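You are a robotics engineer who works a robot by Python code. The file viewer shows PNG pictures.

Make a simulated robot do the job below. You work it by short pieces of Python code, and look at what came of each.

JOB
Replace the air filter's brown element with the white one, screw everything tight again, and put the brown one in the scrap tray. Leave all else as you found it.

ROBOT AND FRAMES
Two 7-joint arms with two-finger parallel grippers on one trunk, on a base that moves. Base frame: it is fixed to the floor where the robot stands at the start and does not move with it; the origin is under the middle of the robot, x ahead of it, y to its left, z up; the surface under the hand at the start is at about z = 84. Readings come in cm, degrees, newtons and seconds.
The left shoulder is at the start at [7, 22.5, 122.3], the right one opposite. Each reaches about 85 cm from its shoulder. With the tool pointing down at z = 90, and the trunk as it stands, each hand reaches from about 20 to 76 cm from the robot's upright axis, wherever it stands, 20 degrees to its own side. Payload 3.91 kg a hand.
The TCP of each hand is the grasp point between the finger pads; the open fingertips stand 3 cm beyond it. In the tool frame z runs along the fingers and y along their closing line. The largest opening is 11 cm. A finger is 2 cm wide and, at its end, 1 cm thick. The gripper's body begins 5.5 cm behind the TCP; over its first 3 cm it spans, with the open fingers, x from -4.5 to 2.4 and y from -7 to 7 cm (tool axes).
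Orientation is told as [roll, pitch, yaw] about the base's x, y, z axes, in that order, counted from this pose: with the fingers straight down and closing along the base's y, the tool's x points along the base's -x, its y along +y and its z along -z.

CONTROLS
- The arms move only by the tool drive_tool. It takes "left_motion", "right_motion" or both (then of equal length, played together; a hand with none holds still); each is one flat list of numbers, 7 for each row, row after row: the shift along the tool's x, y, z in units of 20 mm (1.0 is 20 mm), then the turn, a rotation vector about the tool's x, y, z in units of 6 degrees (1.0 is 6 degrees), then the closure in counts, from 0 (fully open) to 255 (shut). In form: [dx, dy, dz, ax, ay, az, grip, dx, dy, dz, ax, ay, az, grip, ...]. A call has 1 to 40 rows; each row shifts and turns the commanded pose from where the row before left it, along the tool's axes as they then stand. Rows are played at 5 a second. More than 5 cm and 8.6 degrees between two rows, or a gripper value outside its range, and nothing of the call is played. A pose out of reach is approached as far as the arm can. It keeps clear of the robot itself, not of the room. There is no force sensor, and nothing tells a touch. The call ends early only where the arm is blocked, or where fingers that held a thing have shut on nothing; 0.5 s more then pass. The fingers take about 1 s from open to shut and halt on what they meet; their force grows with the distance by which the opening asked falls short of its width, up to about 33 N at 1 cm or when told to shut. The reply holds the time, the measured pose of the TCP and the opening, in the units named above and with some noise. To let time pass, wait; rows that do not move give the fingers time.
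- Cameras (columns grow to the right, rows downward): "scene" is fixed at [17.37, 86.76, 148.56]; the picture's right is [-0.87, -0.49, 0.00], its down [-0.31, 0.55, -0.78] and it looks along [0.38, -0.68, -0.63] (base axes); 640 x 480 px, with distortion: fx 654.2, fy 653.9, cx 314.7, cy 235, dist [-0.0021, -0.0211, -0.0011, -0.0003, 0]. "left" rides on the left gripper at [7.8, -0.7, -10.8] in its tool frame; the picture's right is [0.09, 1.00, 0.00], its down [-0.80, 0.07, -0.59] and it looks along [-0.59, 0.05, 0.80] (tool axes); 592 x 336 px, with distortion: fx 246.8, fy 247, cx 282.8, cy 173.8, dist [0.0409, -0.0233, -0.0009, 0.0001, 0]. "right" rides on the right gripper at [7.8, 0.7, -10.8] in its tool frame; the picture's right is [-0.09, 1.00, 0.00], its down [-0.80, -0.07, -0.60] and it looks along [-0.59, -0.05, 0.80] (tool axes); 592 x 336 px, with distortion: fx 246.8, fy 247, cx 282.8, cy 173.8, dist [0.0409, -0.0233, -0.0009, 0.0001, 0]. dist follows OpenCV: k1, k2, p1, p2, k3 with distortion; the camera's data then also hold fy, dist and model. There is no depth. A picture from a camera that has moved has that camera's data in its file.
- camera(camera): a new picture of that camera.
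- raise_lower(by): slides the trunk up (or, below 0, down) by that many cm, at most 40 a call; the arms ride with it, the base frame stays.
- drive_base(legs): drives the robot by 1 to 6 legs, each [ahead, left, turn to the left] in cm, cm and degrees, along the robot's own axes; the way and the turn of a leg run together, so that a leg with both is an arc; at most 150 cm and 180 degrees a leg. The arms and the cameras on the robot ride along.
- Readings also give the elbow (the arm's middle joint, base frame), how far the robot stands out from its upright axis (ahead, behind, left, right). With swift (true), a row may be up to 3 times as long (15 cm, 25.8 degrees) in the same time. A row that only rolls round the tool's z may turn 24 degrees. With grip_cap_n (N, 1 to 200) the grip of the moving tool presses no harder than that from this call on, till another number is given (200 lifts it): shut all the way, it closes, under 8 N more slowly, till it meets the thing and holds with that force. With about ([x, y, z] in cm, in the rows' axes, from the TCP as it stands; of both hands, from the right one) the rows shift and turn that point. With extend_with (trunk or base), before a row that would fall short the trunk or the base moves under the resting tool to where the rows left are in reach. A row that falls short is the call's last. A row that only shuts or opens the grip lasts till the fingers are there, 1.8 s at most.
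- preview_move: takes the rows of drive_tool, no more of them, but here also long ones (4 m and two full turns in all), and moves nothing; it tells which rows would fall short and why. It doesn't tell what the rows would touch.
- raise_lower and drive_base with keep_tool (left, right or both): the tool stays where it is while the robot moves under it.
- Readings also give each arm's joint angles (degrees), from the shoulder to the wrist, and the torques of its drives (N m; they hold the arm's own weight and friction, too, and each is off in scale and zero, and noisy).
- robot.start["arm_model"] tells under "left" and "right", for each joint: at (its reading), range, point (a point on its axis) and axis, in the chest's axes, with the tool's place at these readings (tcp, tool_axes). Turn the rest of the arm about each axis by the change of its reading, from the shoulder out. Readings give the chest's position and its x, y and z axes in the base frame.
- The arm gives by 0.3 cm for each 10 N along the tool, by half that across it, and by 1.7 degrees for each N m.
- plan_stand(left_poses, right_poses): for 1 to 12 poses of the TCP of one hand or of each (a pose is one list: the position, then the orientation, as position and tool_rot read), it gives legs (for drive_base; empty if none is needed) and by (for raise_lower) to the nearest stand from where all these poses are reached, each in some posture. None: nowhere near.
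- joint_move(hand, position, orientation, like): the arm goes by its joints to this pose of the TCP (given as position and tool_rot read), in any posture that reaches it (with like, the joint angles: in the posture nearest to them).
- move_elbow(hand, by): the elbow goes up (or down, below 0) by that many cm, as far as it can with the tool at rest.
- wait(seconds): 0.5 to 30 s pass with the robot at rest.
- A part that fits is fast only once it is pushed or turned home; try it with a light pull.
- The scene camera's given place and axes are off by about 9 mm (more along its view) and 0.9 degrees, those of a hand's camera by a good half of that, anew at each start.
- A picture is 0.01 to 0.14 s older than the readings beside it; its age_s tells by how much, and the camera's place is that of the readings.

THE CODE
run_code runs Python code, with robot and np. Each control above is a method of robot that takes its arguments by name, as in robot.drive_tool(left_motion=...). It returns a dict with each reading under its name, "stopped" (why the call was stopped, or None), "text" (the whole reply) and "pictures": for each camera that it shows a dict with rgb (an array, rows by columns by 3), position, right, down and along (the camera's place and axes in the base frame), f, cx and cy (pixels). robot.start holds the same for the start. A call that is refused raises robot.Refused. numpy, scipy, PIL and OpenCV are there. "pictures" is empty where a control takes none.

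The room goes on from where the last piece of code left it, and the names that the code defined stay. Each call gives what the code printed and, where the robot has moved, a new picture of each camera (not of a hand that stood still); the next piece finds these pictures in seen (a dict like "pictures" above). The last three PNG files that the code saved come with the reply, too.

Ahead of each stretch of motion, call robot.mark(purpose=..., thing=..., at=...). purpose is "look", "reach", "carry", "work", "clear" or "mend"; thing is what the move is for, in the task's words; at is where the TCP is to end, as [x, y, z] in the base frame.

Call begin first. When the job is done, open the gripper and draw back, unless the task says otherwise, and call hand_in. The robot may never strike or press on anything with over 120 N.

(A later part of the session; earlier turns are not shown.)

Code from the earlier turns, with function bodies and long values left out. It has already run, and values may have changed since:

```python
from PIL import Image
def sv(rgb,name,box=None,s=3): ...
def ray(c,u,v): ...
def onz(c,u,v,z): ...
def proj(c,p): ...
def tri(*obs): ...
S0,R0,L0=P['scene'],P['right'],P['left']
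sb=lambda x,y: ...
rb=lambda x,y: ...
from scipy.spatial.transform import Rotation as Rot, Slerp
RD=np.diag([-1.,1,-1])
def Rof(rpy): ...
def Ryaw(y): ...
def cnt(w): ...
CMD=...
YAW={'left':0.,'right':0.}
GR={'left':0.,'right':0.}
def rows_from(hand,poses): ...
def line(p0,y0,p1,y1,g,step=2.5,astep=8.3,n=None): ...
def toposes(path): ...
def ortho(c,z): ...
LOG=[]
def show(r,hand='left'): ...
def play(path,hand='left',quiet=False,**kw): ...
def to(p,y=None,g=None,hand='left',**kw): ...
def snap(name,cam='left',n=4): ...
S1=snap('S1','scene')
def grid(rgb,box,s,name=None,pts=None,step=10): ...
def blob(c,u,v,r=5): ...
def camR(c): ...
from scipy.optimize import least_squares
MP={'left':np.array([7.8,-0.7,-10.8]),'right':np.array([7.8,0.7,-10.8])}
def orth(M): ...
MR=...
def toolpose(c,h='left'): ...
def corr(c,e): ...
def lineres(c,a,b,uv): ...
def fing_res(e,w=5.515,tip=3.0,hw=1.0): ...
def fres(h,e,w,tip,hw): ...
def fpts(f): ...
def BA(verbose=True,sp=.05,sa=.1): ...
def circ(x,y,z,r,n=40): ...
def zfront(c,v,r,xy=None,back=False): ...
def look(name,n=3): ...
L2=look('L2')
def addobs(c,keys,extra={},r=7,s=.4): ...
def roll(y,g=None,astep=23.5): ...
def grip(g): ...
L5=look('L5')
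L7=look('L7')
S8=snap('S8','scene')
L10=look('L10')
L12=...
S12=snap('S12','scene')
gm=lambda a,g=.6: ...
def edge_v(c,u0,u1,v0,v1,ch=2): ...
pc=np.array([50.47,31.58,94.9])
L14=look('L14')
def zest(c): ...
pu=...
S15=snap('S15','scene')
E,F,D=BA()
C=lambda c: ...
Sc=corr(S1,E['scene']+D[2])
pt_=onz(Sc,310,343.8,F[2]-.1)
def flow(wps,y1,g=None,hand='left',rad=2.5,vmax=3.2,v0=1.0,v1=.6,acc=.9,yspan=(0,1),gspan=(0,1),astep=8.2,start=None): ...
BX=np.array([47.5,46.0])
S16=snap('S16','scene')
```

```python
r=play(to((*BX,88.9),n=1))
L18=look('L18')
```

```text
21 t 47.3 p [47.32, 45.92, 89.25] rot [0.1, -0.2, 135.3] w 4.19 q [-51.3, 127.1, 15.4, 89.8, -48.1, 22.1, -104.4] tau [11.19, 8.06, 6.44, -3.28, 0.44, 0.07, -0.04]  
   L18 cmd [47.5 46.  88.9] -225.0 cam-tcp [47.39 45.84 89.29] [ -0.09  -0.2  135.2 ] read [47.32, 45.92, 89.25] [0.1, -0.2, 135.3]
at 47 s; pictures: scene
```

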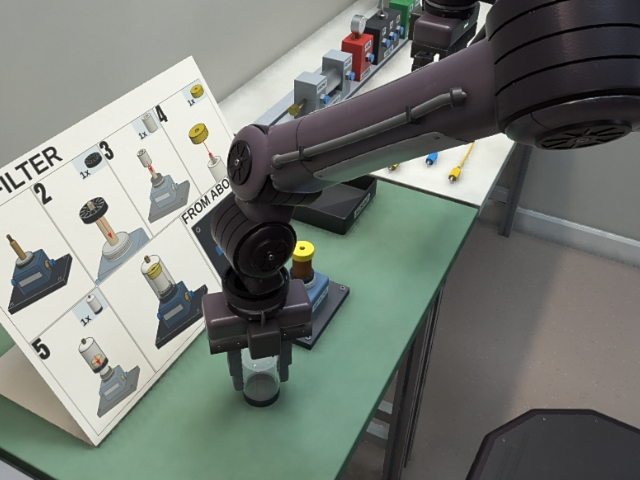

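```python
robot.mark(purpose='clear',thing='clear bowl',at=[47.3,46,89.3])
r=play([(np.array([*BX,89.05]),-225,cnt(6.3))]*2)
L19=look('L19')
pn=np.array([50.49,31.6,96.85])
robot.mark(purpose='reach',thing='yellow nut',at=[50.32,31.6,96.95])
r=play(flow([(*BX,100.5),(pn[0],pn[1],100.5),pn],-295,cnt(4.8),yspan=(.1,.95),gspan=(.4,.8)))
print([l for l in r['text'].split('\n') if 'allow' in l])
L20=look('L20');S20=snap('S20','scene')
def axis_pts(c,zs=(3,)):
    p,R=toolpose(c);return proj(C(c),[p+R@[0,0,z] for z in zs])
grid(L20['rgb'],(220,60,345,210),7,'a.png',axis_pts(L20,(1.95,3)))
grid(S20['rgb'],(235,195,365,420),5,'b.png')
```

```text
22 t 48.3 p [47.36, 45.98, 89.23] rot [0.1, -0.2, 135.1] w 6.28 q [-51.1, 127.0, 15.3, 90.0, -48.2, 22.0, -104.5] tau [12.75, 8.69, 6.53, -4.02, 0.21, 0.07, -0.05]  
   L19 cmd [47.5  46.   89.05] -225 cam-tcp [47.28 45.91 89.24] [  0.01  -0.22 135.29] read [47.36, 45.98, 89.23] [0.1, -0.2, 135.1]
23 t 51.2 p [50.15, 31.46, 96.95] rot [0.3, -0.2, 65.0] w 4.82 q [-45.8, 141.5, 25.3, 100.3, -51.8, 26.8, -153.3] tau [15.04, 4.45, 6.66, -4.09, 0.14, -0.04, 0.0]  
["left joints allow a turn about the tool's z of: [20.0, -330.0]"]
   L20 cmd [50.49 31.6  96.85] -295.0 cam-tcp [50.15 31.36 97.  ] [ 0.13 -0.12 65.15] read [50.15, 31.46, 96.95] [0.3, -0.2, 65.0]
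at 51 s; pictures: scene, left, a.png, b.png
```

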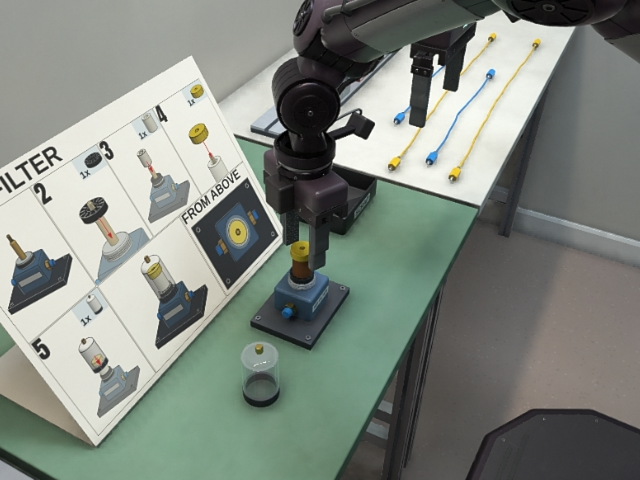

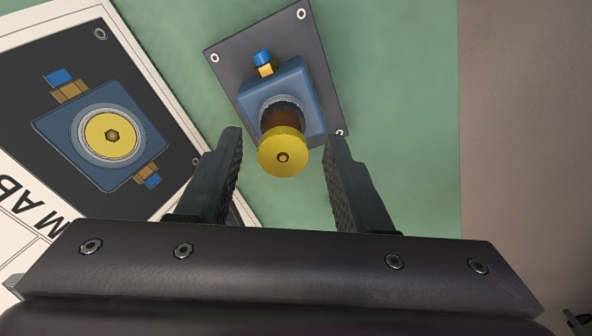

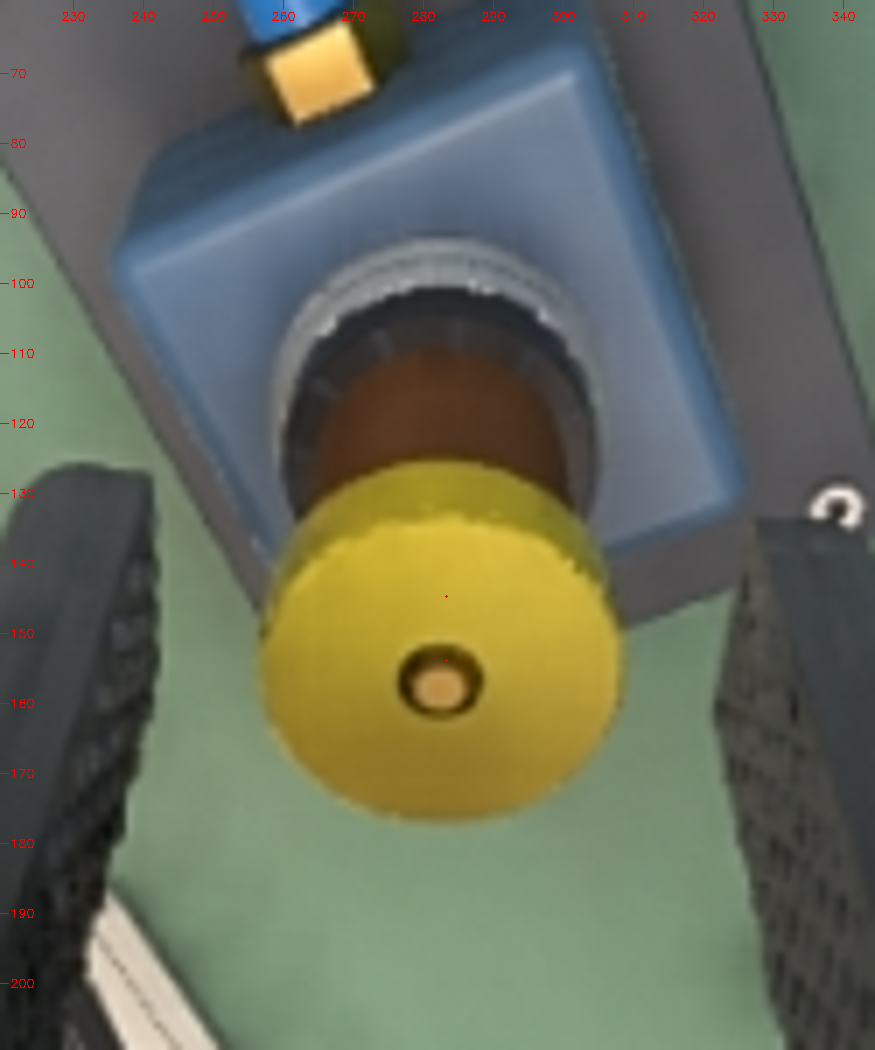

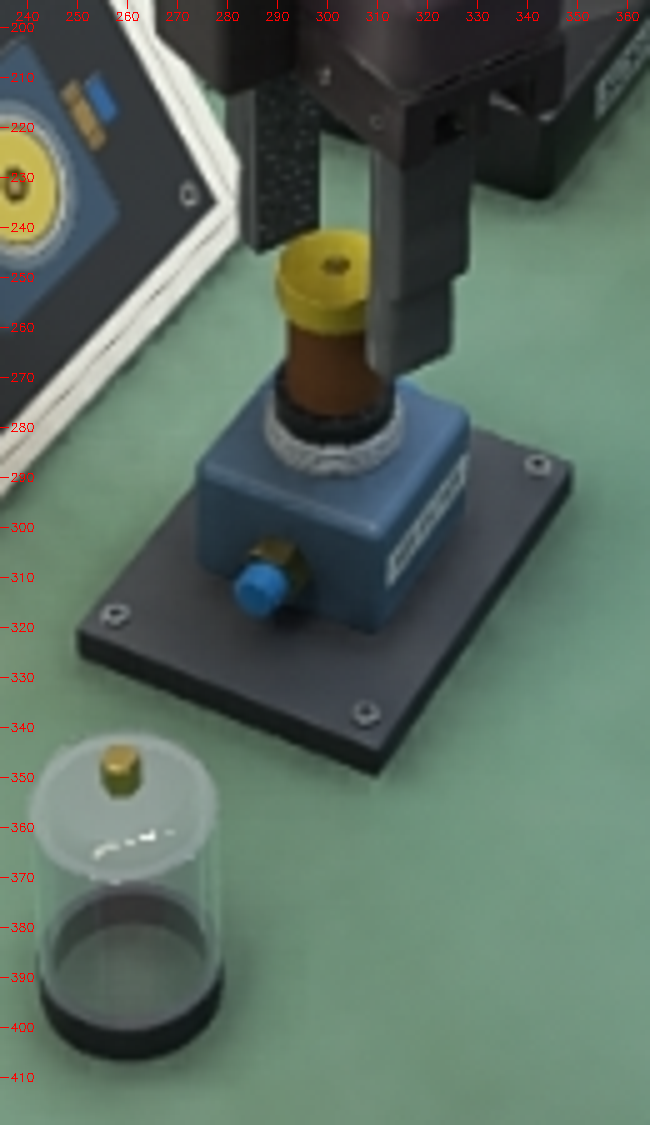

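```python
def locate(c,keys=None,extra={},pts={},r=7,verbose=True):
    """tool pose from plate screws in the picture + readings"""
    p,R=toolpose(c);rd=LOG[c['log']]
    p0=.5*(p+np.array(rd['left_position']));R0_=orth(R+Rof(rd['left_tool_rot']))
    Fp=fpts(F);Fp.update(pts);o={}
    for k in keys or []: o[k]=blob(c,*proj(C(c),Fp[k]),r)
    o.update(extra)
    def mk(x):
        R=Rot.from_rotvec(np.radians(x[3:])).as_matrix()@R0_;p=p0+x[:3];Rc=R@MR['left'];d=dict(c)
        d.update(position=p+R@MP['left'],right=Rc[:,0],down=Rc[:,1],along=Rc[:,2]);return p,R,C(d)
    s=least_squares(lambda x:np.r_[np.concatenate([(proj(mk(x)[2],Fp[k])-uv)/.3 for k,uv in o.items()]+[[]]),x[:3]/.05,x[3:]/.07],np.zeros(6))
    p,R,cc=mk(s.x);c['fit']=(p,R,cc)
    if verbose: print('   located',p.round(2),Rot.from_matrix(R@RD).as_euler('xyz',degrees=True).round(2),'chi2',round(2*s.cost,1),'axis-tcp',(F[:2]-p[:2]).round(2))
    return p,R,cc
p,R,cc=locate(L20,['s0','s1'],dict(nut=(282.4,157.0)))
pn=CMD['left'][0]+np.r_[F[:2]-p[:2],0]
print(pn)
robot.mark(purpose='work',thing='yellow nut: unscrew',at=[50.32,31.6,97])
r=play([(pn,-299,cnt(4)),(pn,-299,255)])
L21=look('L21');locate(L21,['s0','s1'])
r=play(roll(-295))
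pu=pn+[0,0,.25]
r=play([(pu,-287,255)]+line(pu,-287,pu,26,255,astep=23.6))
L22=look('L22');locate(L22,['s0','s1','s3'])
Image.fromarray(np.concatenate([grid(c['rgb'],(220,60,345,210),6,pts=axis_pts(c,(1.95,3))) for c in (L21,L22)],1)).save('a.png')
```

```text
located [50.2  31.4  96.95] [ 0.19 -0.18 65.1 ] chi2 2.1 axis-tcp [0.12 0.19]
[50.60613838 31.79233156 96.85      ]
24 t 53.1 p [50.23, 31.6, 96.94] rot [0.0, -0.1, 61.3] w 2.83 q [-45.4, 141.9, 24.4, 100.2, -50.9, 27.1, -157.0] tau [17.24, 5.01, 8.48, -5.45, 0.64, -0.42, 0.03]  
   L21 cmd [50.61 31.79 96.85] -299 cam-tcp [50.38 31.69 96.97] [-0.08 -0.11 61.25] read [50.23, 31.6, 96.94] [0.0, -0.1, 61.3]
   located [50.33 31.67 96.95] [-0.04 -0.12 61.27] chi2 1.0 axis-tcp [-0.01 -0.07]
25 t 53.6 p [50.23, 31.61, 96.94] rot [0.1, 0.0, 64.8] w 2.83 q [-45.6, 141.6, 24.8, 100.1, -51.4, 27.0, -153.9] tau [16.99, 4.89, 8.15, -6.61, 0.05, -0.34, 0.09]  
26 t 57.1 p [50.37, 31.67, 97.06] rot [0.0, 0.1, 26.3] w 2.83 q [-56.0, 131.7, 43.9, 97.3, -68.0, 18.9, 160.0] tau [18.59, 4.58, 9.86, -4.61, -0.2, -0.59, 0.09]  
   L22 cmd [50.61 31.79 97.1 ] 26.0 cam-tcp [50.41 31.57 97.09] [-0.08  0.   26.32] read [50.37, 31.67, 97.06] [0.0, 0.1, 26.3]
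   located [50.38 31.64 97.07] [-0.02  0.05 26.29] chi2 1.3 axis-tcp [-0.07 -0.04]
at 57 s; pictures: scene, left, a.png
```

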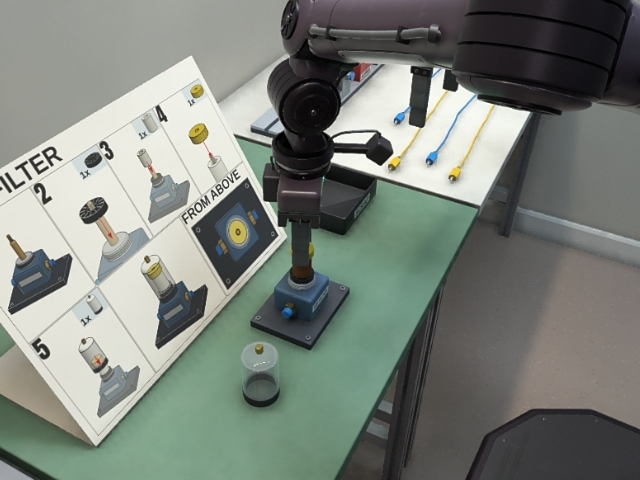

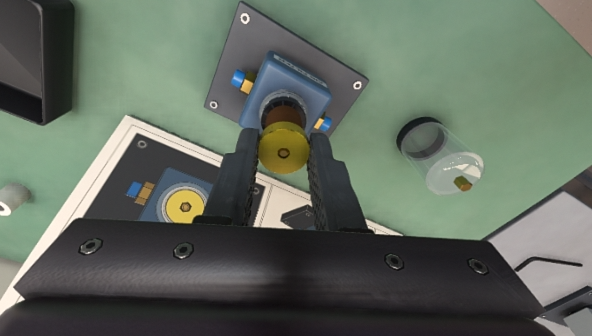

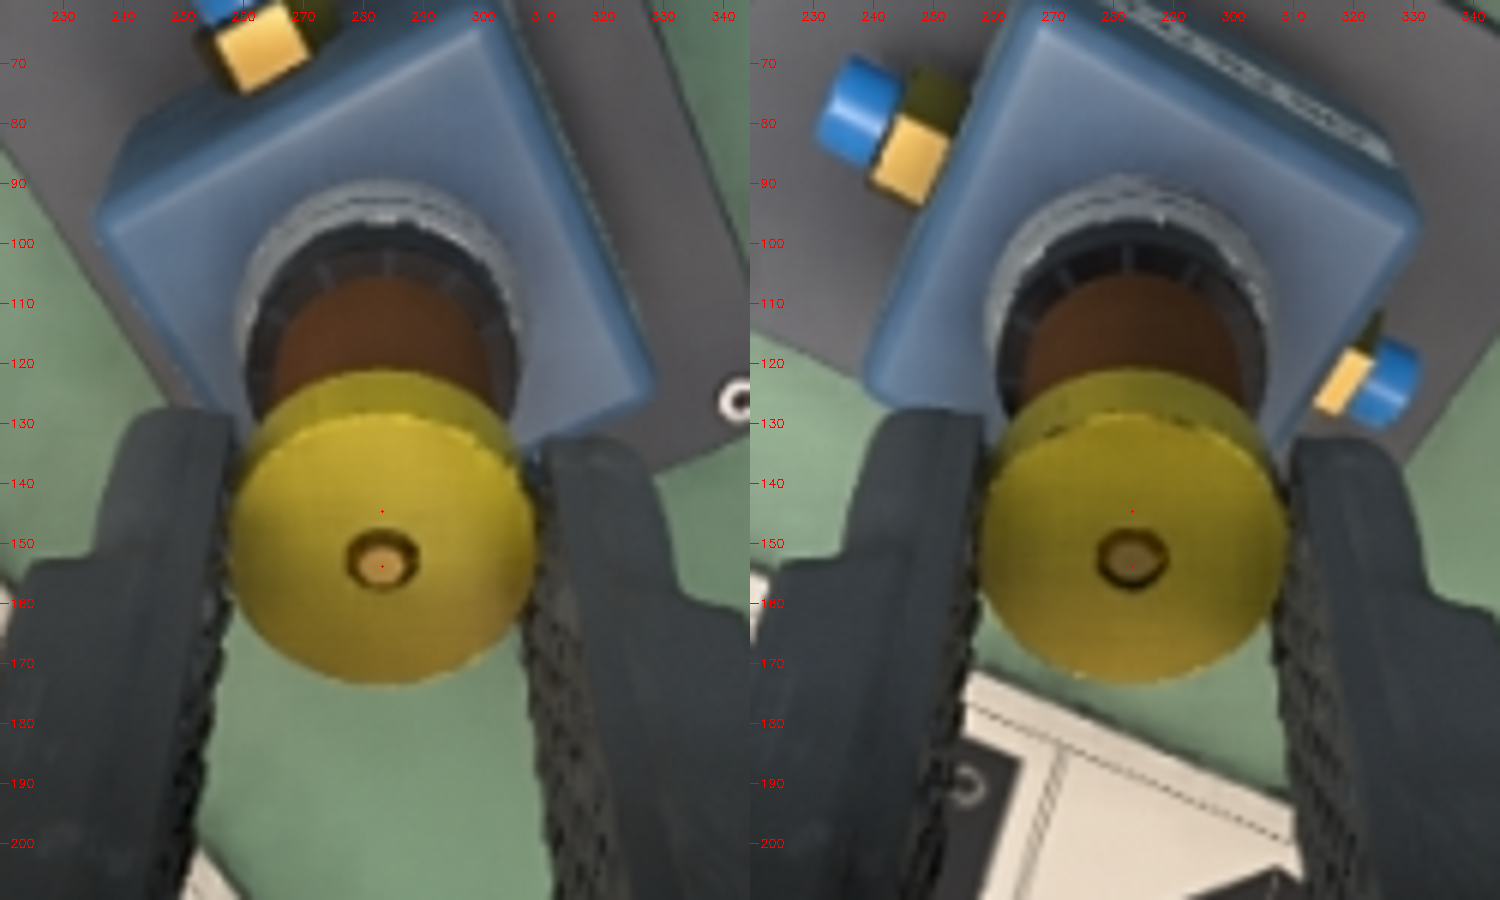

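```python
NUT=[325]
pn=np.array([50.56,31.74,96.85])
def nut_stroke(i):
    pc=pn+[0,0,.09*i];y=YAW['left'];go=cnt(4.4)
    play([(pc,y,go),(pc,y,go)]+line(pc,y,pc,-299,go,astep=23.6)+[(pc,-299,255)])
    a=look(f'N{i}a');za=locate(a,['s0','s1'])[0][2]
    pu=pc+[0,0,.33]
    play([(pu,-291,255)]+line(pu,-291,pu,28,255,astep=23.6));NUT.append(NUT[-1]+327)
    b=look(f'N{i}b');zb=locate(b,['s0','s1','s3'])[0][2]
    print('stroke',i,'total',NUT[-1],'rise',round(zb-za,2));return zb-za,a,b
for i in (1,2):
    d,a,b=nut_stroke(i)
    if d>.23: break
S23=snap('S23','scene')
Image.fromarray(np.concatenate([grid(c['rgb'],(220,60,345,210),6,pts=axis_pts(c,(1.95,3))) for c in (a,b)],1)).save('a.png')
Image.fromarray(np.concatenate([grid(c['rgb'],(270,215,335,305),9) for c in (S20,S23)],1)).save('b.png')
```

```text
27 t 61.7 p [50.31, 31.66, 97.3] rot [0.2, -0.2, 61.3] w 2.85 q [-45.9, 140.9, 26.2, 99.7, -53.0, 26.8, -158.1] tau [15.01, 4.81, 7.56, -4.77, 0.88, -0.35, -0.06]  
   N1a cmd [50.56 31.74 96.94] -299 cam-tcp [50.32 31.75 97.22] [ 0.11 -0.09 61.3 ] read [50.31, 31.66, 97.3] [0.2, -0.2, 61.3]
   located [50.34 31.65 97.25] [ 0.14 -0.13 61.3 ] chi2 2.3 axis-tcp [-0.03 -0.05]
28 t 65.1 p [50.37, 31.59, 97.27] rot [0.0, 0.1, 28.2] w 2.85 q [-56.0, 131.5, 44.4, 97.2, -68.5, 19.1, 161.6] tau [17.35, 4.79, 10.18, -5.31, 0.07, -0.35, 0.05]  
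   N1b cmd [50.56 31.74 97.27] 28.0 cam-tcp [50.32 31.67 97.26] [-0.17  0.02 28.26] read [50.37, 31.59, 97.27] [0.0, 0.1, 28.2]
   located [50.38 31.65 97.3 ] [-0.08  0.04 28.19] chi2 3.7 axis-tcp [-0.06 -0.05]
stroke 1 total 652 rise 0.05
29 t 69.6 p [50.34, 31.59, 97.27] rot [0.0, -0.1, 61.4] w 2.88 q [-45.8, 141.0, 25.9, 99.9, -52.8, 26.8, -157.9] tau [14.77, 4.46, 6.06, -4.61, 0.01, -0.39, -0.03]  
   N2a cmd [50.56 31.74 97.03] -299 cam-tcp [50.3  31.67 97.27] [ 0.12 -0.2  61.44] read [50.34, 31.59, 97.27] [0.0, -0.1, 61.4]
   located [50.33 31.64 97.28] [ 0.06 -0.15 61.41] chi2 0.6 axis-tcp [-0.01 -0.05]
30 t 73.0 p [50.29, 31.64, 97.46] rot [0.1, 0.0, 28.4] w 2.86 q [-55.0, 132.1, 43.2, 97.5, -67.9, 19.7, 162.4] tau [17.06, 5.92, 10.62, -4.36, 0.72, 0.05, -0.04]  
   N2b cmd [50.56 31.74 97.36] 28.0 cam-tcp [50.35 31.6  97.34] [-0.03  0.04 28.31] read [50.29, 31.64, 97.46] [0.1, 0.0, 28.4]
   located [50.35 31.63 97.41] [ 0.04  0.   28.33] chi2 1.6 axis-tcp [-0.04 -0.04]
stroke 2 total 979 rise 0.13
at 73 s; pictures: scene, left, a.png, b.png
```

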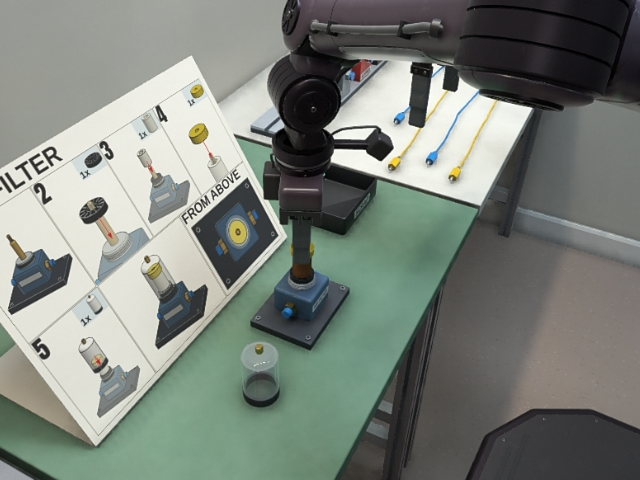

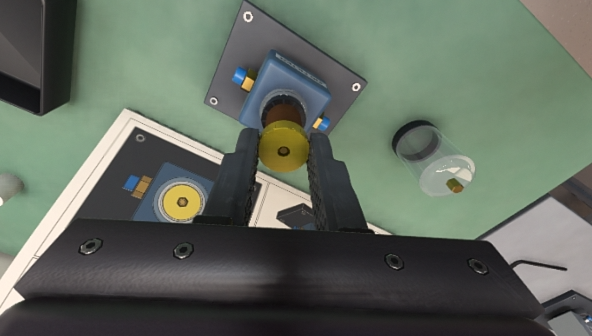

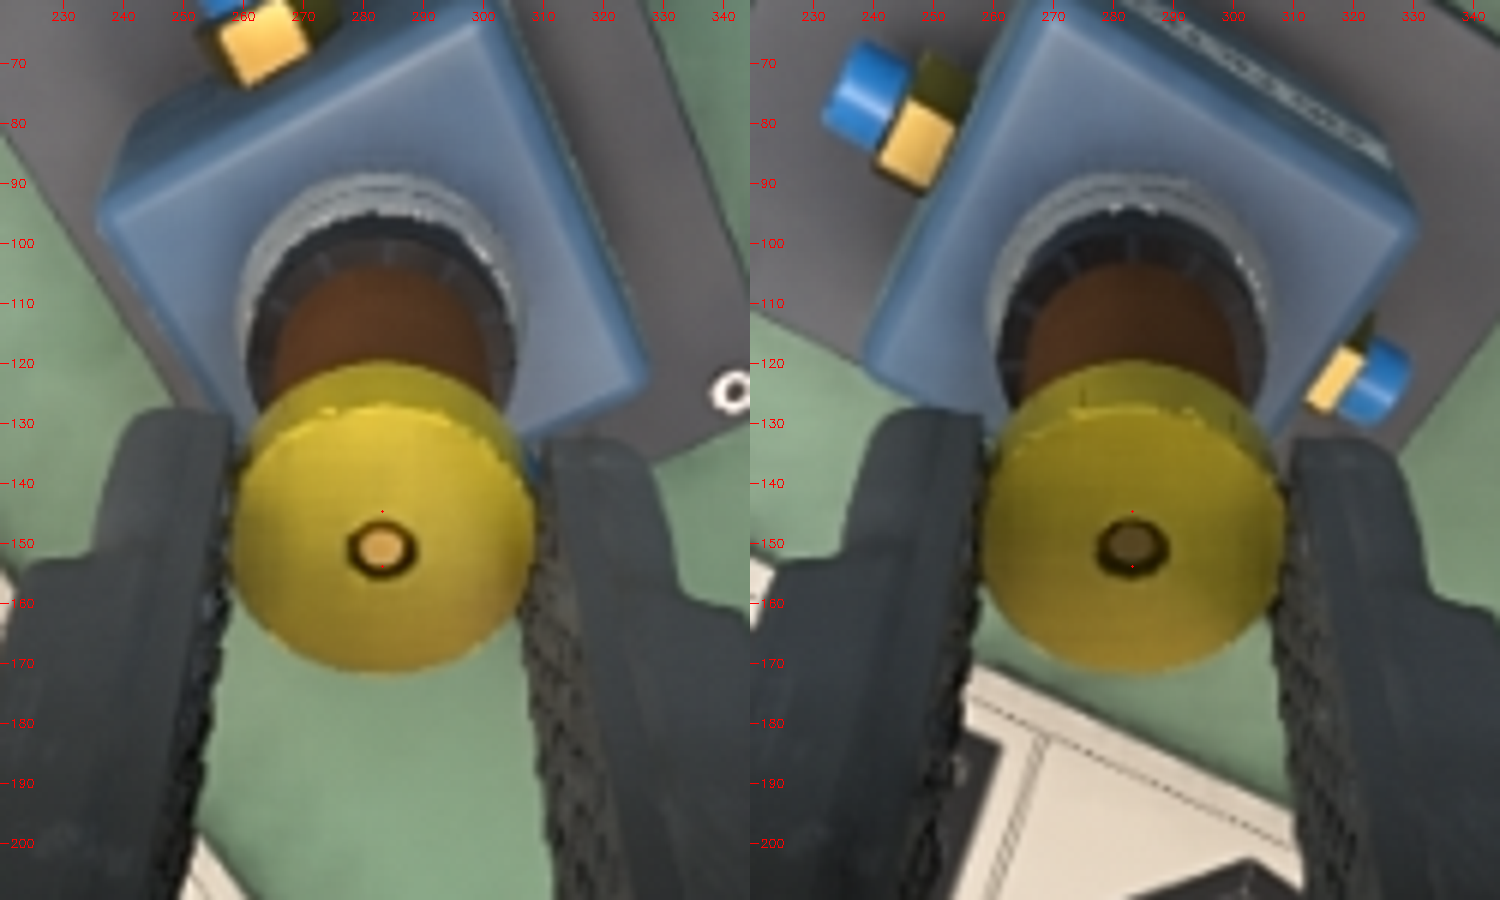

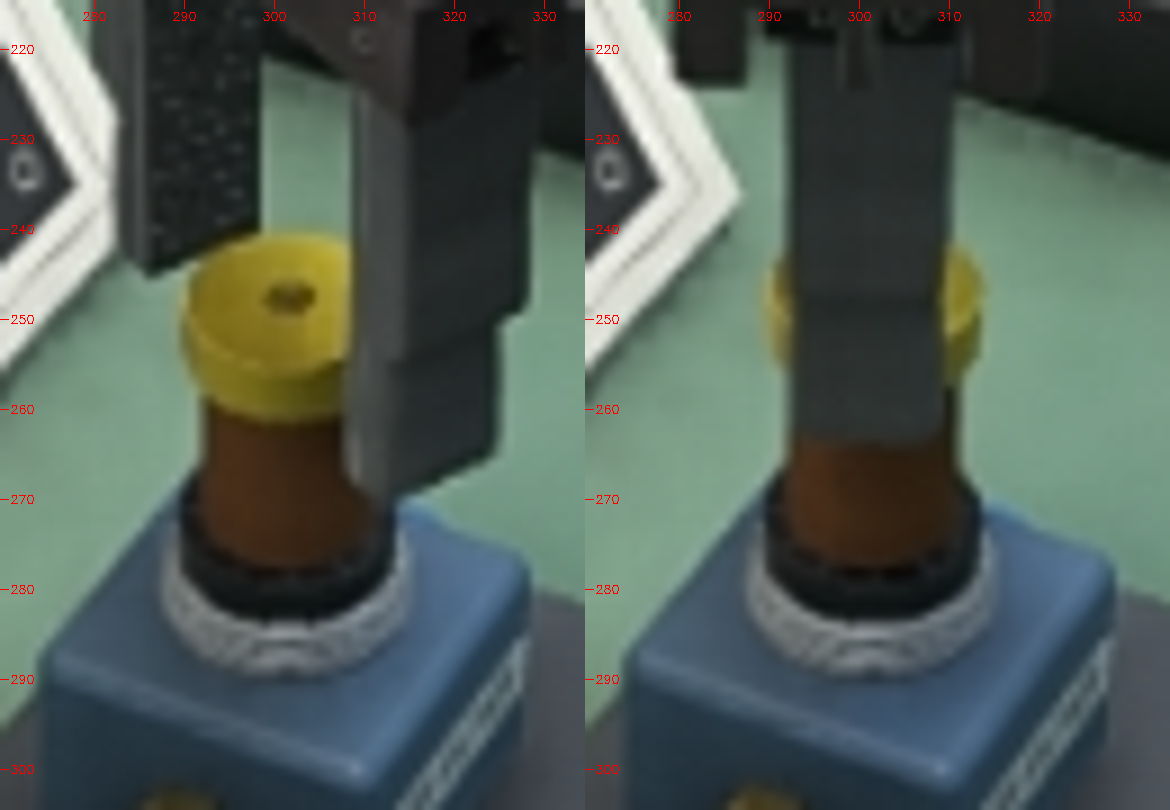

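```python
pn=np.array([50.55,31.72,96.68])
for i in (3,4):
    d,a,b=nut_stroke(i)
    if d>.22: break
S24=snap('S24','scene')
Image.fromarray(np.concatenate([grid(c['rgb'],(220,60,345,210),6,pts=axis_pts(c,(1.95,3))) for c in (a,b)],1)).save('a.png')
Image.fromarray(np.concatenate([grid(c['rgb'],(270,215,335,305),7) for c in (S20,S23,S24)],1)).save('b.png')
```

```text
31 t 77.5 p [50.2, 31.64, 97.27] rot [0.2, -0.2, 61.2] w 2.86 q [-45.7, 141.2, 25.8, 99.9, -52.7, 26.9, -157.8] tau [14.57, 5.73, 7.49, -4.61, 0.69, -0.05, -0.01]  
   N3a cmd [50.55 31.72 96.95] -299 cam-tcp [50.24 31.63 97.19] [ 0.03 -0.14 61.4 ] read [50.2, 31.64, 97.27] [0.2, -0.2, 61.2]
   located [50.32 31.64 97.24] [ 0.08 -0.19 61.31] chi2 5.0 axis-tcp [-0.   -0.05]
32 t 80.9 p [50.26, 31.61, 97.32] rot [0.1, 0.0, 28.3] w 2.86 q [-54.8, 132.1, 42.8, 97.5, -67.6, 19.8, 162.4] tau [16.83, 5.53, 9.28, -4.02, 0.12, 0.22, -0.04]  
   N3b cmd [50.55 31.72 97.28] 28.0 cam-tcp [50.27 31.71 97.42] [-0.01  0.04 28.32] read [50.26, 31.61, 97.32] [0.1, 0.0, 28.3]
   located [50.35 31.64 97.39] [ 0.02 -0.01 28.29] chi2 4.7 axis-tcp [-0.03 -0.05]
stroke 3 total 1306 rise 0.15
33 t 85.6 p [50.24, 31.58, 97.15] rot [-0.1, -0.1, 61.3] w 2.85 q [-45.1, 141.8, 24.6, 100.3, -51.2, 27.2, -157.0] tau [16.16, 5.59, 8.14, -5.03, 0.69, -0.21, -0.01]  
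   N4a cmd [50.55 31.72 97.04] -299 cam-tcp [50.28 31.53 97.16] [-0.14 -0.21 61.32] read [50.24, 31.58, 97.15] [-0.1, -0.1, 61.3]
   located [50.3  31.58 97.18] [-0.13 -0.17 61.31] chi2 2.0 axis-tcp [0.02 0.01]
34 t 89.2 p [50.32, 31.79, 97.67] rot [0.3, -0.2, 28.3] w 2.85 q [-54.5, 132.2, 42.6, 97.6, -67.6, 19.7, 162.4] tau [14.32, 4.23, 7.98, -3.8, 0.09, -0.08, -0.06]  
   N4b cmd [50.55 31.72 97.37] 28.0 cam-tcp [50.29 31.64 97.59] [ 0.16 -0.22 28.23] read [50.32, 31.79, 97.67] [0.3, -0.2, 28.3]
   located [50.34 31.65 97.61] [ 0.19 -0.21 28.27] chi2 3.6 axis-tcp [-0.02 -0.05]
stroke 4 total 1633 rise 0.43
at 89 s; pictures: scene, a.png, b.png
```

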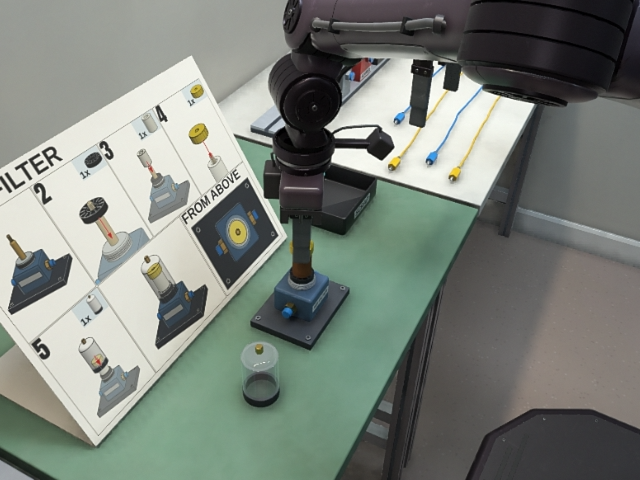

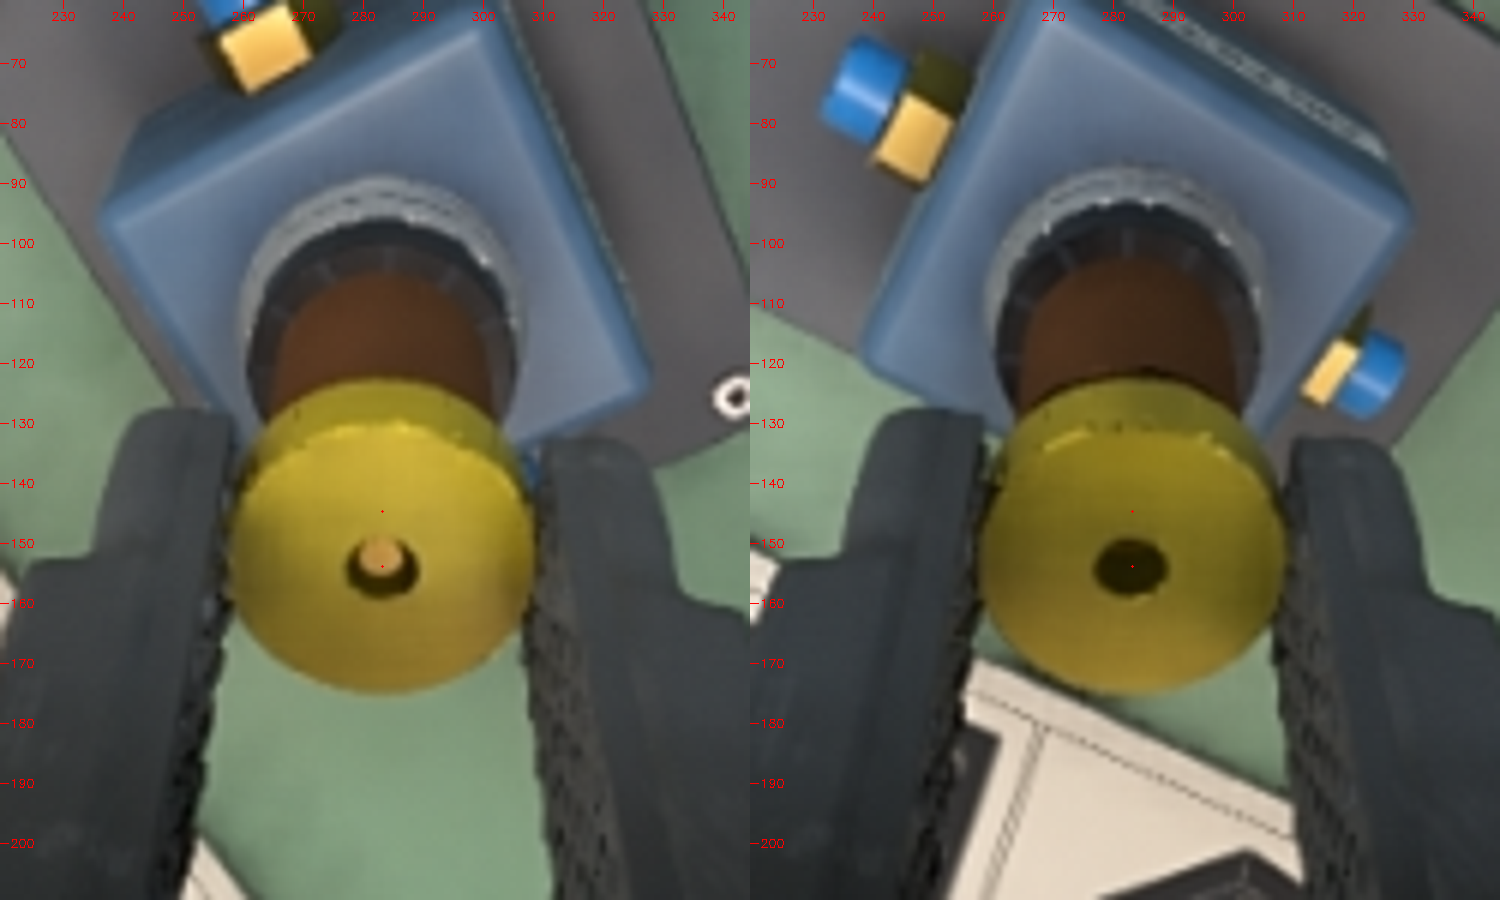

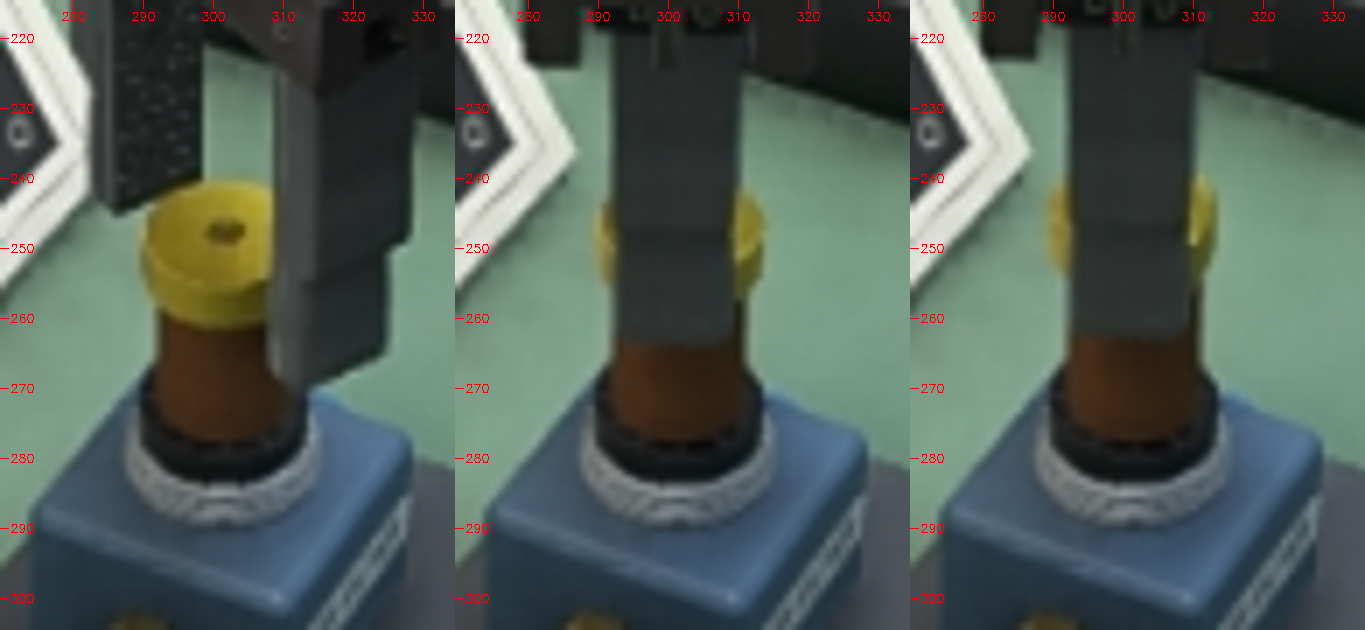

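```python
AM=robot.start['arm_model']['left'];QR=np.array(AM['range'])
def fk(q,allp=False):
    R=np.eye(3);t=np.zeros(3);ps=[]
    for qi,q0,pt_,ax in zip(q,AM['at'],AM['point'],AM['axis']):
        ax=np.array(ax)/np.linalg.norm(ax);pt_=np.array(pt_);ps.append(R@pt_+t)
        Ri=Rot.from_rotvec(ax*np.radians(qi-q0)).as_matrix();t=t+R@(pt_-Ri@pt_);R=R@Ri
    out=(R@np.array(AM['tcp'])+t,R@np.array(AM['tool_axes']).T)
    return out+(ps,) if allp else out
def ik(p,R,base,q0,dz=0):
    B=Rot.from_euler('z',base[2],degrees=True).as_matrix();c=np.array([base[0],base[1],122.2+dz])+B@[.8,.37,0]
    pl=B.T@(np.array(p)-c);Rl=B.T@R;mid=QR.mean(1);half=np.diff(QR,axis=1)[:,0]/2
    def res(q):
        a,A=fk(q);return np.r_[a-pl,np.degrees(np.cross(A[:,2],Rl[:,2]))*.5,.3*((q-mid)/half)**5]
    s=least_squares(res,np.clip(q0,QR[:,0]+1,QR[:,1]-1),bounds=(QR[:,0],QR[:,1]));return s.x[:6].round(0),round(np.linalg.norm(s.fun[:6]),2)
q0=np.array(LOG[-1]['left_joint angles'])
c22=L22['fit'][2]
print('white top',onz(c22,2,208,87),'base',onz(c22,17,194,84))
grid(L22['rgb'],(0,165,60,235),12,'a.png')
Sc=corr(S1,E['scene'])
print('robot base outline',[onz(Sc,u,v,22).round(0) for u,v in[(466,479),(486,434),(530,409),(592,409),(639,428)]])
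print('tray',tri((Sc,*sb(357,181)),(c22,45,125)), [onz(C(L14),u,v,87.5).round(1) for u,v in[(440,188),(560,113),(513,243)]])
for base in [(0,0,0),(0,0,-22),(4,0,-22),(6,0,-20),(6,-3,-20),(8,-4,-15)]:
    print(base)
    for nme,p in dict(white=(77,11,87.7),whiteup=(76,11,95),filt=(50.3,31.6,95),filtup=(50.3,31.6,103),nut=(41,38,87),nut2=(47,55,87),bowl=(47.3,46,89.3),bowlup=(47.3,46,103)).items():
        print('   ',nme,*ik(p,Ryaw(0),base,q0))
print(robot.plan_stand(left_poses=[[77,11,87.7,0,0,0],[50.3,31.6,95,0,0,0]])['text'])
grid(gm(S24['rgb']),(320,180,640,480),3,'b.png',step=20)
```

```text
white top [77.0188173  10.93478858 87.        ] base [78.06497271 10.21219508 84.        ]
robot base outline [array([26.,  4., 22.]), array([26., -9., 22.]), array([ 19., -21.,  22.]), array([  7., -28.,  22.]), array([ -4., -28.,  22.])]
tray (array([62.21, 15.35, 87.9 ]), [0.08, 0.08]) [array([53.3, 15.5, 87.5]), array([63. , 14.9, 87.5]), array([53.7,  2.1, 87.5])]
(0, 0, 0)
    white [-66. 147.  44.  84. -36.  17.] 20.88
    whiteup [-66. 147.  51.  81. -45.  19.] 18.05
    filt [-53. 137.  33.  98. -57.  22.] 0.01
    filtup [-43. 137.  35.  98. -66.  29.] 0.01
    nut [-47. 125.  12. 110. -45.  10.] 0.0
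    nut2 [-57. 129.   4.  76. -35.  32.] 0.01
    bowl [-51. 128.  13.  90. -45.  23.] 0.0
    bowlup [-30. 130.  12.  92. -63.  33.] 0.0
(0, 0, -22)
    white [-66. 147.  21.  68. -33.  33.] 7.51
    whiteup [-66. 147.  32.  62. -51.  36.] 4.58
    filt [ -2. 119. -23. 113. -55.  17.] 0.0
    filtup [  7. 127. -22. 115. -62.  27.] 0.0
    nut [-66.  60.  58. 114. -84. -15.] 0.68
    nut2 [-58.  70.  57.  71. -84.  -9.] 0.01
    bowl [-66.  69.  62.  91. -84.  -8.] 0.88
    bowlup [ 21. 129. -48. 103. -61.  30.] 0.0
(4, 0, -22)
    white [-66. 147.  23.  71. -36.  32.] 4.97
    whiteup [-66. 147.  34.  64. -56.  35.] 1.99
    filt [ 11. 120. -35. 122. -56.  14.] 0.0
    filtup [ 18. 128. -30. 123. -63.  25.] 0.0
    nut [-66.  50.  58. 119. -84. -20.] 1.95
    nut2 [-66.  63.  64.  79. -84. -10.] 0.09
    bowl [ 29. 118. -70. 106. -48.  14.] 0.0
    bowlup [ 32. 132. -56. 110. -64.  28.] 0.0
(6, 0, -20)
    white [-66. 147.  26.  74. -39.  29.] 4.85
    whiteup [-66. 147.  38.  68. -58.  32.] 1.86
    filt [ 11. 120. -34. 125. -57.  13.] 0.0
    filtup [ 19. 128. -29. 126. -64.  25.] 0.0
    nut [-66.  49.  57. 122. -84. -21.] 2.04
    nut2 [-66.  62.  64.  83. -84. -11.] 0.25
    bowl [ 30. 118. -70. 109. -49.  12.] 0.0
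    bowlup [ 34. 133. -55. 113. -64.  27.] 0.0
(6, -3, -20)
    white [-66. 147.  22.  73. -37.  32.] 3.85
    whiteup [-66. 147.  34.  65. -57.  35.] 0.82
    filt [ 16. 120. -41. 122. -56.  14.] 0.0
    filtup [ 22. 128. -35. 123. -64.  25.] 0.0
    nut [-66.  47.  59. 117. -84. -20.] 2.24
    nut2 [-66.  63.  64.  75. -84.  -9.] 0.02
    bowl [ 30. 118. -72. 104. -48.  15.] 0.0
    bowlup [ 33. 132. -57. 108. -64.  28.] 0.0
(8, -4, -15)
    white [-66. 147.  29.  77. -41.  27.] 5.06
    whiteup [-66. 147.  40.  70. -59.  30.] 2.05
    filt [  8. 119. -32. 123. -56.  13.] 0.0
    filtup [ 16. 127. -27. 124. -63.  25.] 0.0
    nut [-66.  52.  58. 118. -84. -19.] 1.65
    nut2 [-61.  67.  60.  76. -84.  -9.] 0.02
    bowl [ 23. 116. -63. 105. -48.  15.] 0.0
    bowlup [ 28. 131. -51. 109. -63.  28.] 0.0
legs: [[7.5, 0.0, 0.0], [0.0, 0.0, -30.0]]
by: -10.0
at 89 s; pictures: scene, a.png, b.png
```

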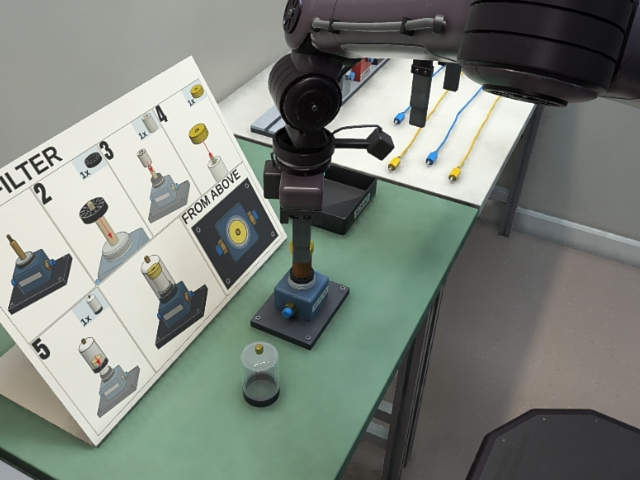

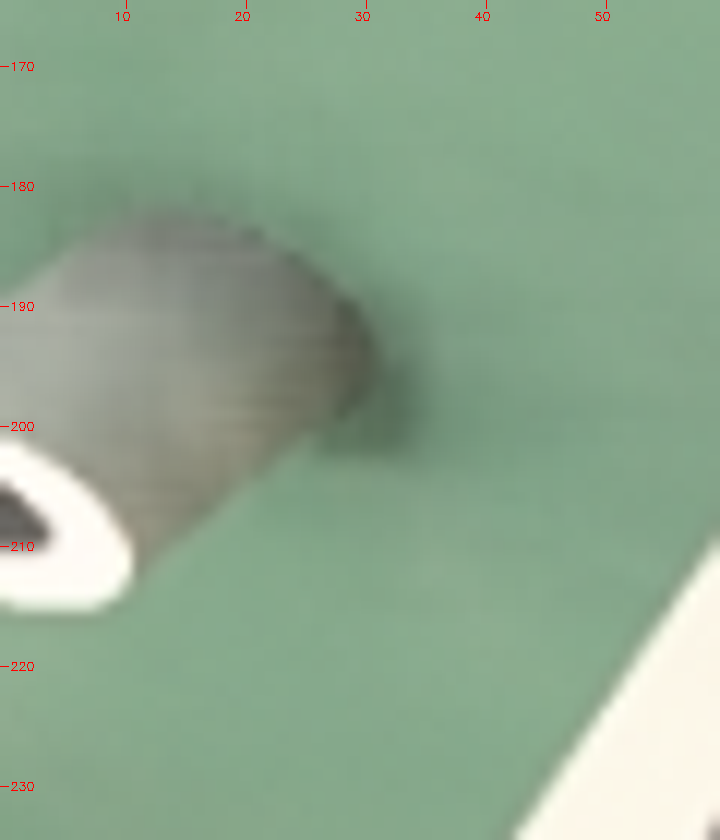

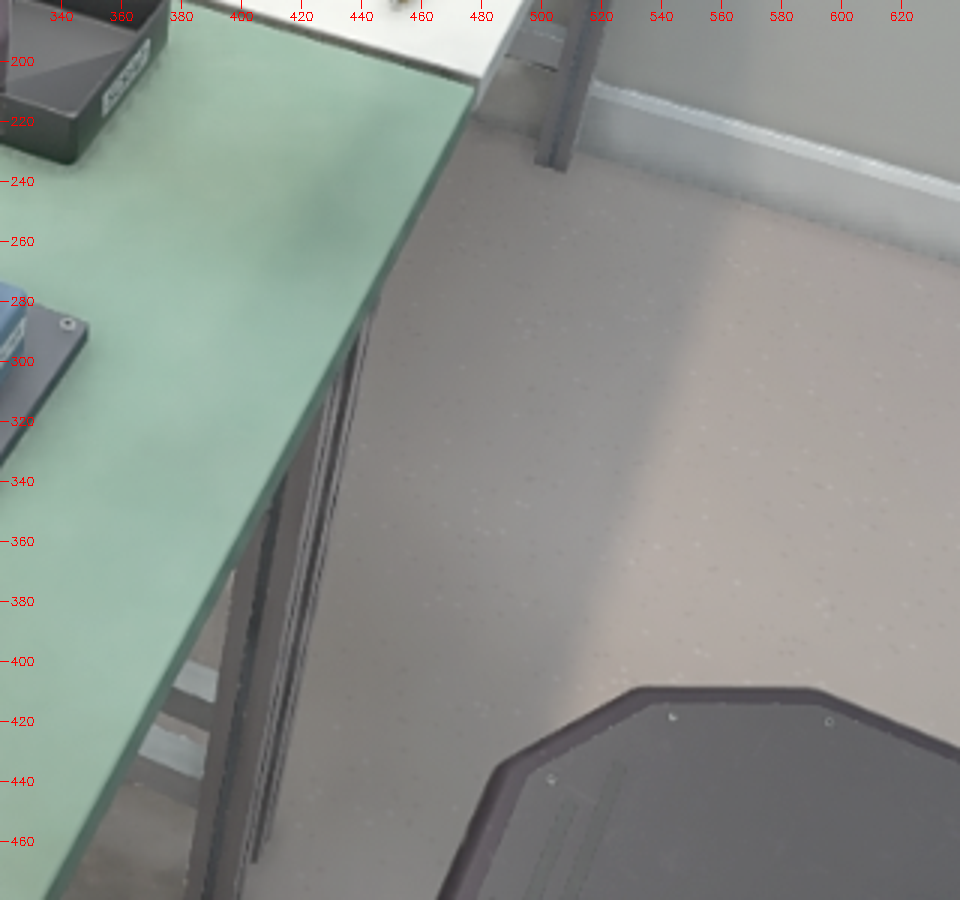

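```python
print('leg foot',onz(Sc,405,467,0),onz(C(L0),440/2.5,50/2.5,0),onz(C(L0),385/2.5,45/2.5,0),onz(C(L0),800/2.5,62/2.5,0))
NP_=dict(tray=(58,8.5,88),whiteup=(76,10.4,95),white=(77.7,10.4,87.7),filtup=(50.3,31.6,103),filt=(50.3,31.6,94.5),nut=(41.5,38.5,87),nut2=(47,54,87),bowl=(47.3,46,89.3),bowlup=(47.3,46,103))
def marg(q): return np.minimum(q-QR[:6,0],QR[:6,1]-q).min()
qs=np.array([-20,132,10,105,-58,25,0.])
for base,dz in [((0,0,-30),-10),((0,0,-35),-10),((4,0,-30),-8),((4,0,-30),-12),((5,0,-25),-12),((4,0,-35),-8),((5,0,-35),-5),((4,0,-40),-5)]:
    o=[]
    for nme,p in NP_.items():
        q,e=ik(p,Ryaw(0),base,qs,dz);o.append(f'{nme}:{marg(q):.0f}/{e}')
    print(base,dz,' '.join(o))
```

```text
leg foot [41.67125864 -5.77609396  0.        ] [41.8163121   1.00536929 -0.        ] [41.915646   -8.03615709  0.        ] [38.35128507 61.64102858  0.        ]
(0, 0, -30) -10 tray:18/0.0 whiteup:0/0.48 white:0/1.33 filtup:8/0.0 filt:16/0.0 nut:11/0.0 nut2:21/0.0 bowl:16/0.0 bowlup:5/0.01
(0, 0, -35) -10 tray:22/0.0 whiteup:4/0.01 white:3/0.02 filtup:5/0.01 filt:12/0.0 nut:5/0.01 nut2:17/0.0 bowl:12/0.0 bowlup:2/0.01
(4, 0, -30) -8 tray:21/0.0 whiteup:5/0.01 white:3/0.02 filtup:7/0.01 filt:15/0.0 nut:7/0.01 nut2:17/0.0 bowl:13/0.0 bowlup:2/0.01
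(4, 0, -30) -12 tray:20/0.0 whiteup:3/0.02 white:3/0.02 filtup:4/0.01 filt:11/0.0 nut:3/0.01 nut2:14/0.0 bowl:9/0.0 bowlup:0/0.01
(5, 0, -25) -12 tray:16/0.0 whiteup:0/0.07 white:0/0.42 filtup:6/0.01 filt:14/0.0 nut:8/0.01 nut2:17/0.0 bowl:13/0.0 bowlup:2/0.01
(4, 0, -35) -8 tray:25/0.0 whiteup:11/0.01 white:9/0.01 filtup:3/0.01 filt:10/0.0 nut:0/0.21 nut2:13/0.0 bowl:7/0.01 bowlup:0/0.02
(5, 0, -35) -5 tray:25/0.0 whiteup:14/0.0 white:7/0.01 filtup:4/0.01 filt:11/0.0 nut:3/0.01 nut2:20/0.0 bowl:8/0.0 bowlup:0/0.02
(4, 0, -40) -5 tray:24/0.0 whiteup:18/0.0 white:12/0.01 filtup:1/0.01 filt:7/0.01 nut:7/0.01 nut2:25/0.0 bowl:12/0.0 bowlup:0/0.97
at 89 s; pictures: none, as the robot has not moved
```

```python
NX=np.array([46.0,55.0])
robot.mark(purpose='carry',thing='yellow nut: lay it on the table',at=[45.8,55,87.1])
r=play(flow([(50.55,31.72,101),(*NX,99.5),(*NX,87.05)],0,yspan=(.1,.8),rad=2.5,v0=.6))
L25=look('L25');S25=snap('S25','scene')
grid(S25['rgb'],(180,380,300,480),8,'a.png')
grid(S25['rgb'],(270,215,335,305),9,'b.png')
```

```text
35 t 92.6 p [45.71, 54.94, 87.26] rot [0.4, 0.1, 0.2] w 2.85 q [-57.0, 119.0, 18.3, 76.9, -51.5, 23.2, 104.6] tau [12.48, 8.63, 6.67, -4.22, 0.08, -0.06, 0.02]  
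   L25 cmd [46.   55.   87.05] 0.0 cam-tcp [45.76 54.85 87.33] [0.27 0.02 0.3 ] read [45.71, 54.94, 87.26] [0.4, 0.1, 0.2]
at 93 s; pictures: scene, left, a.png, b.png
```

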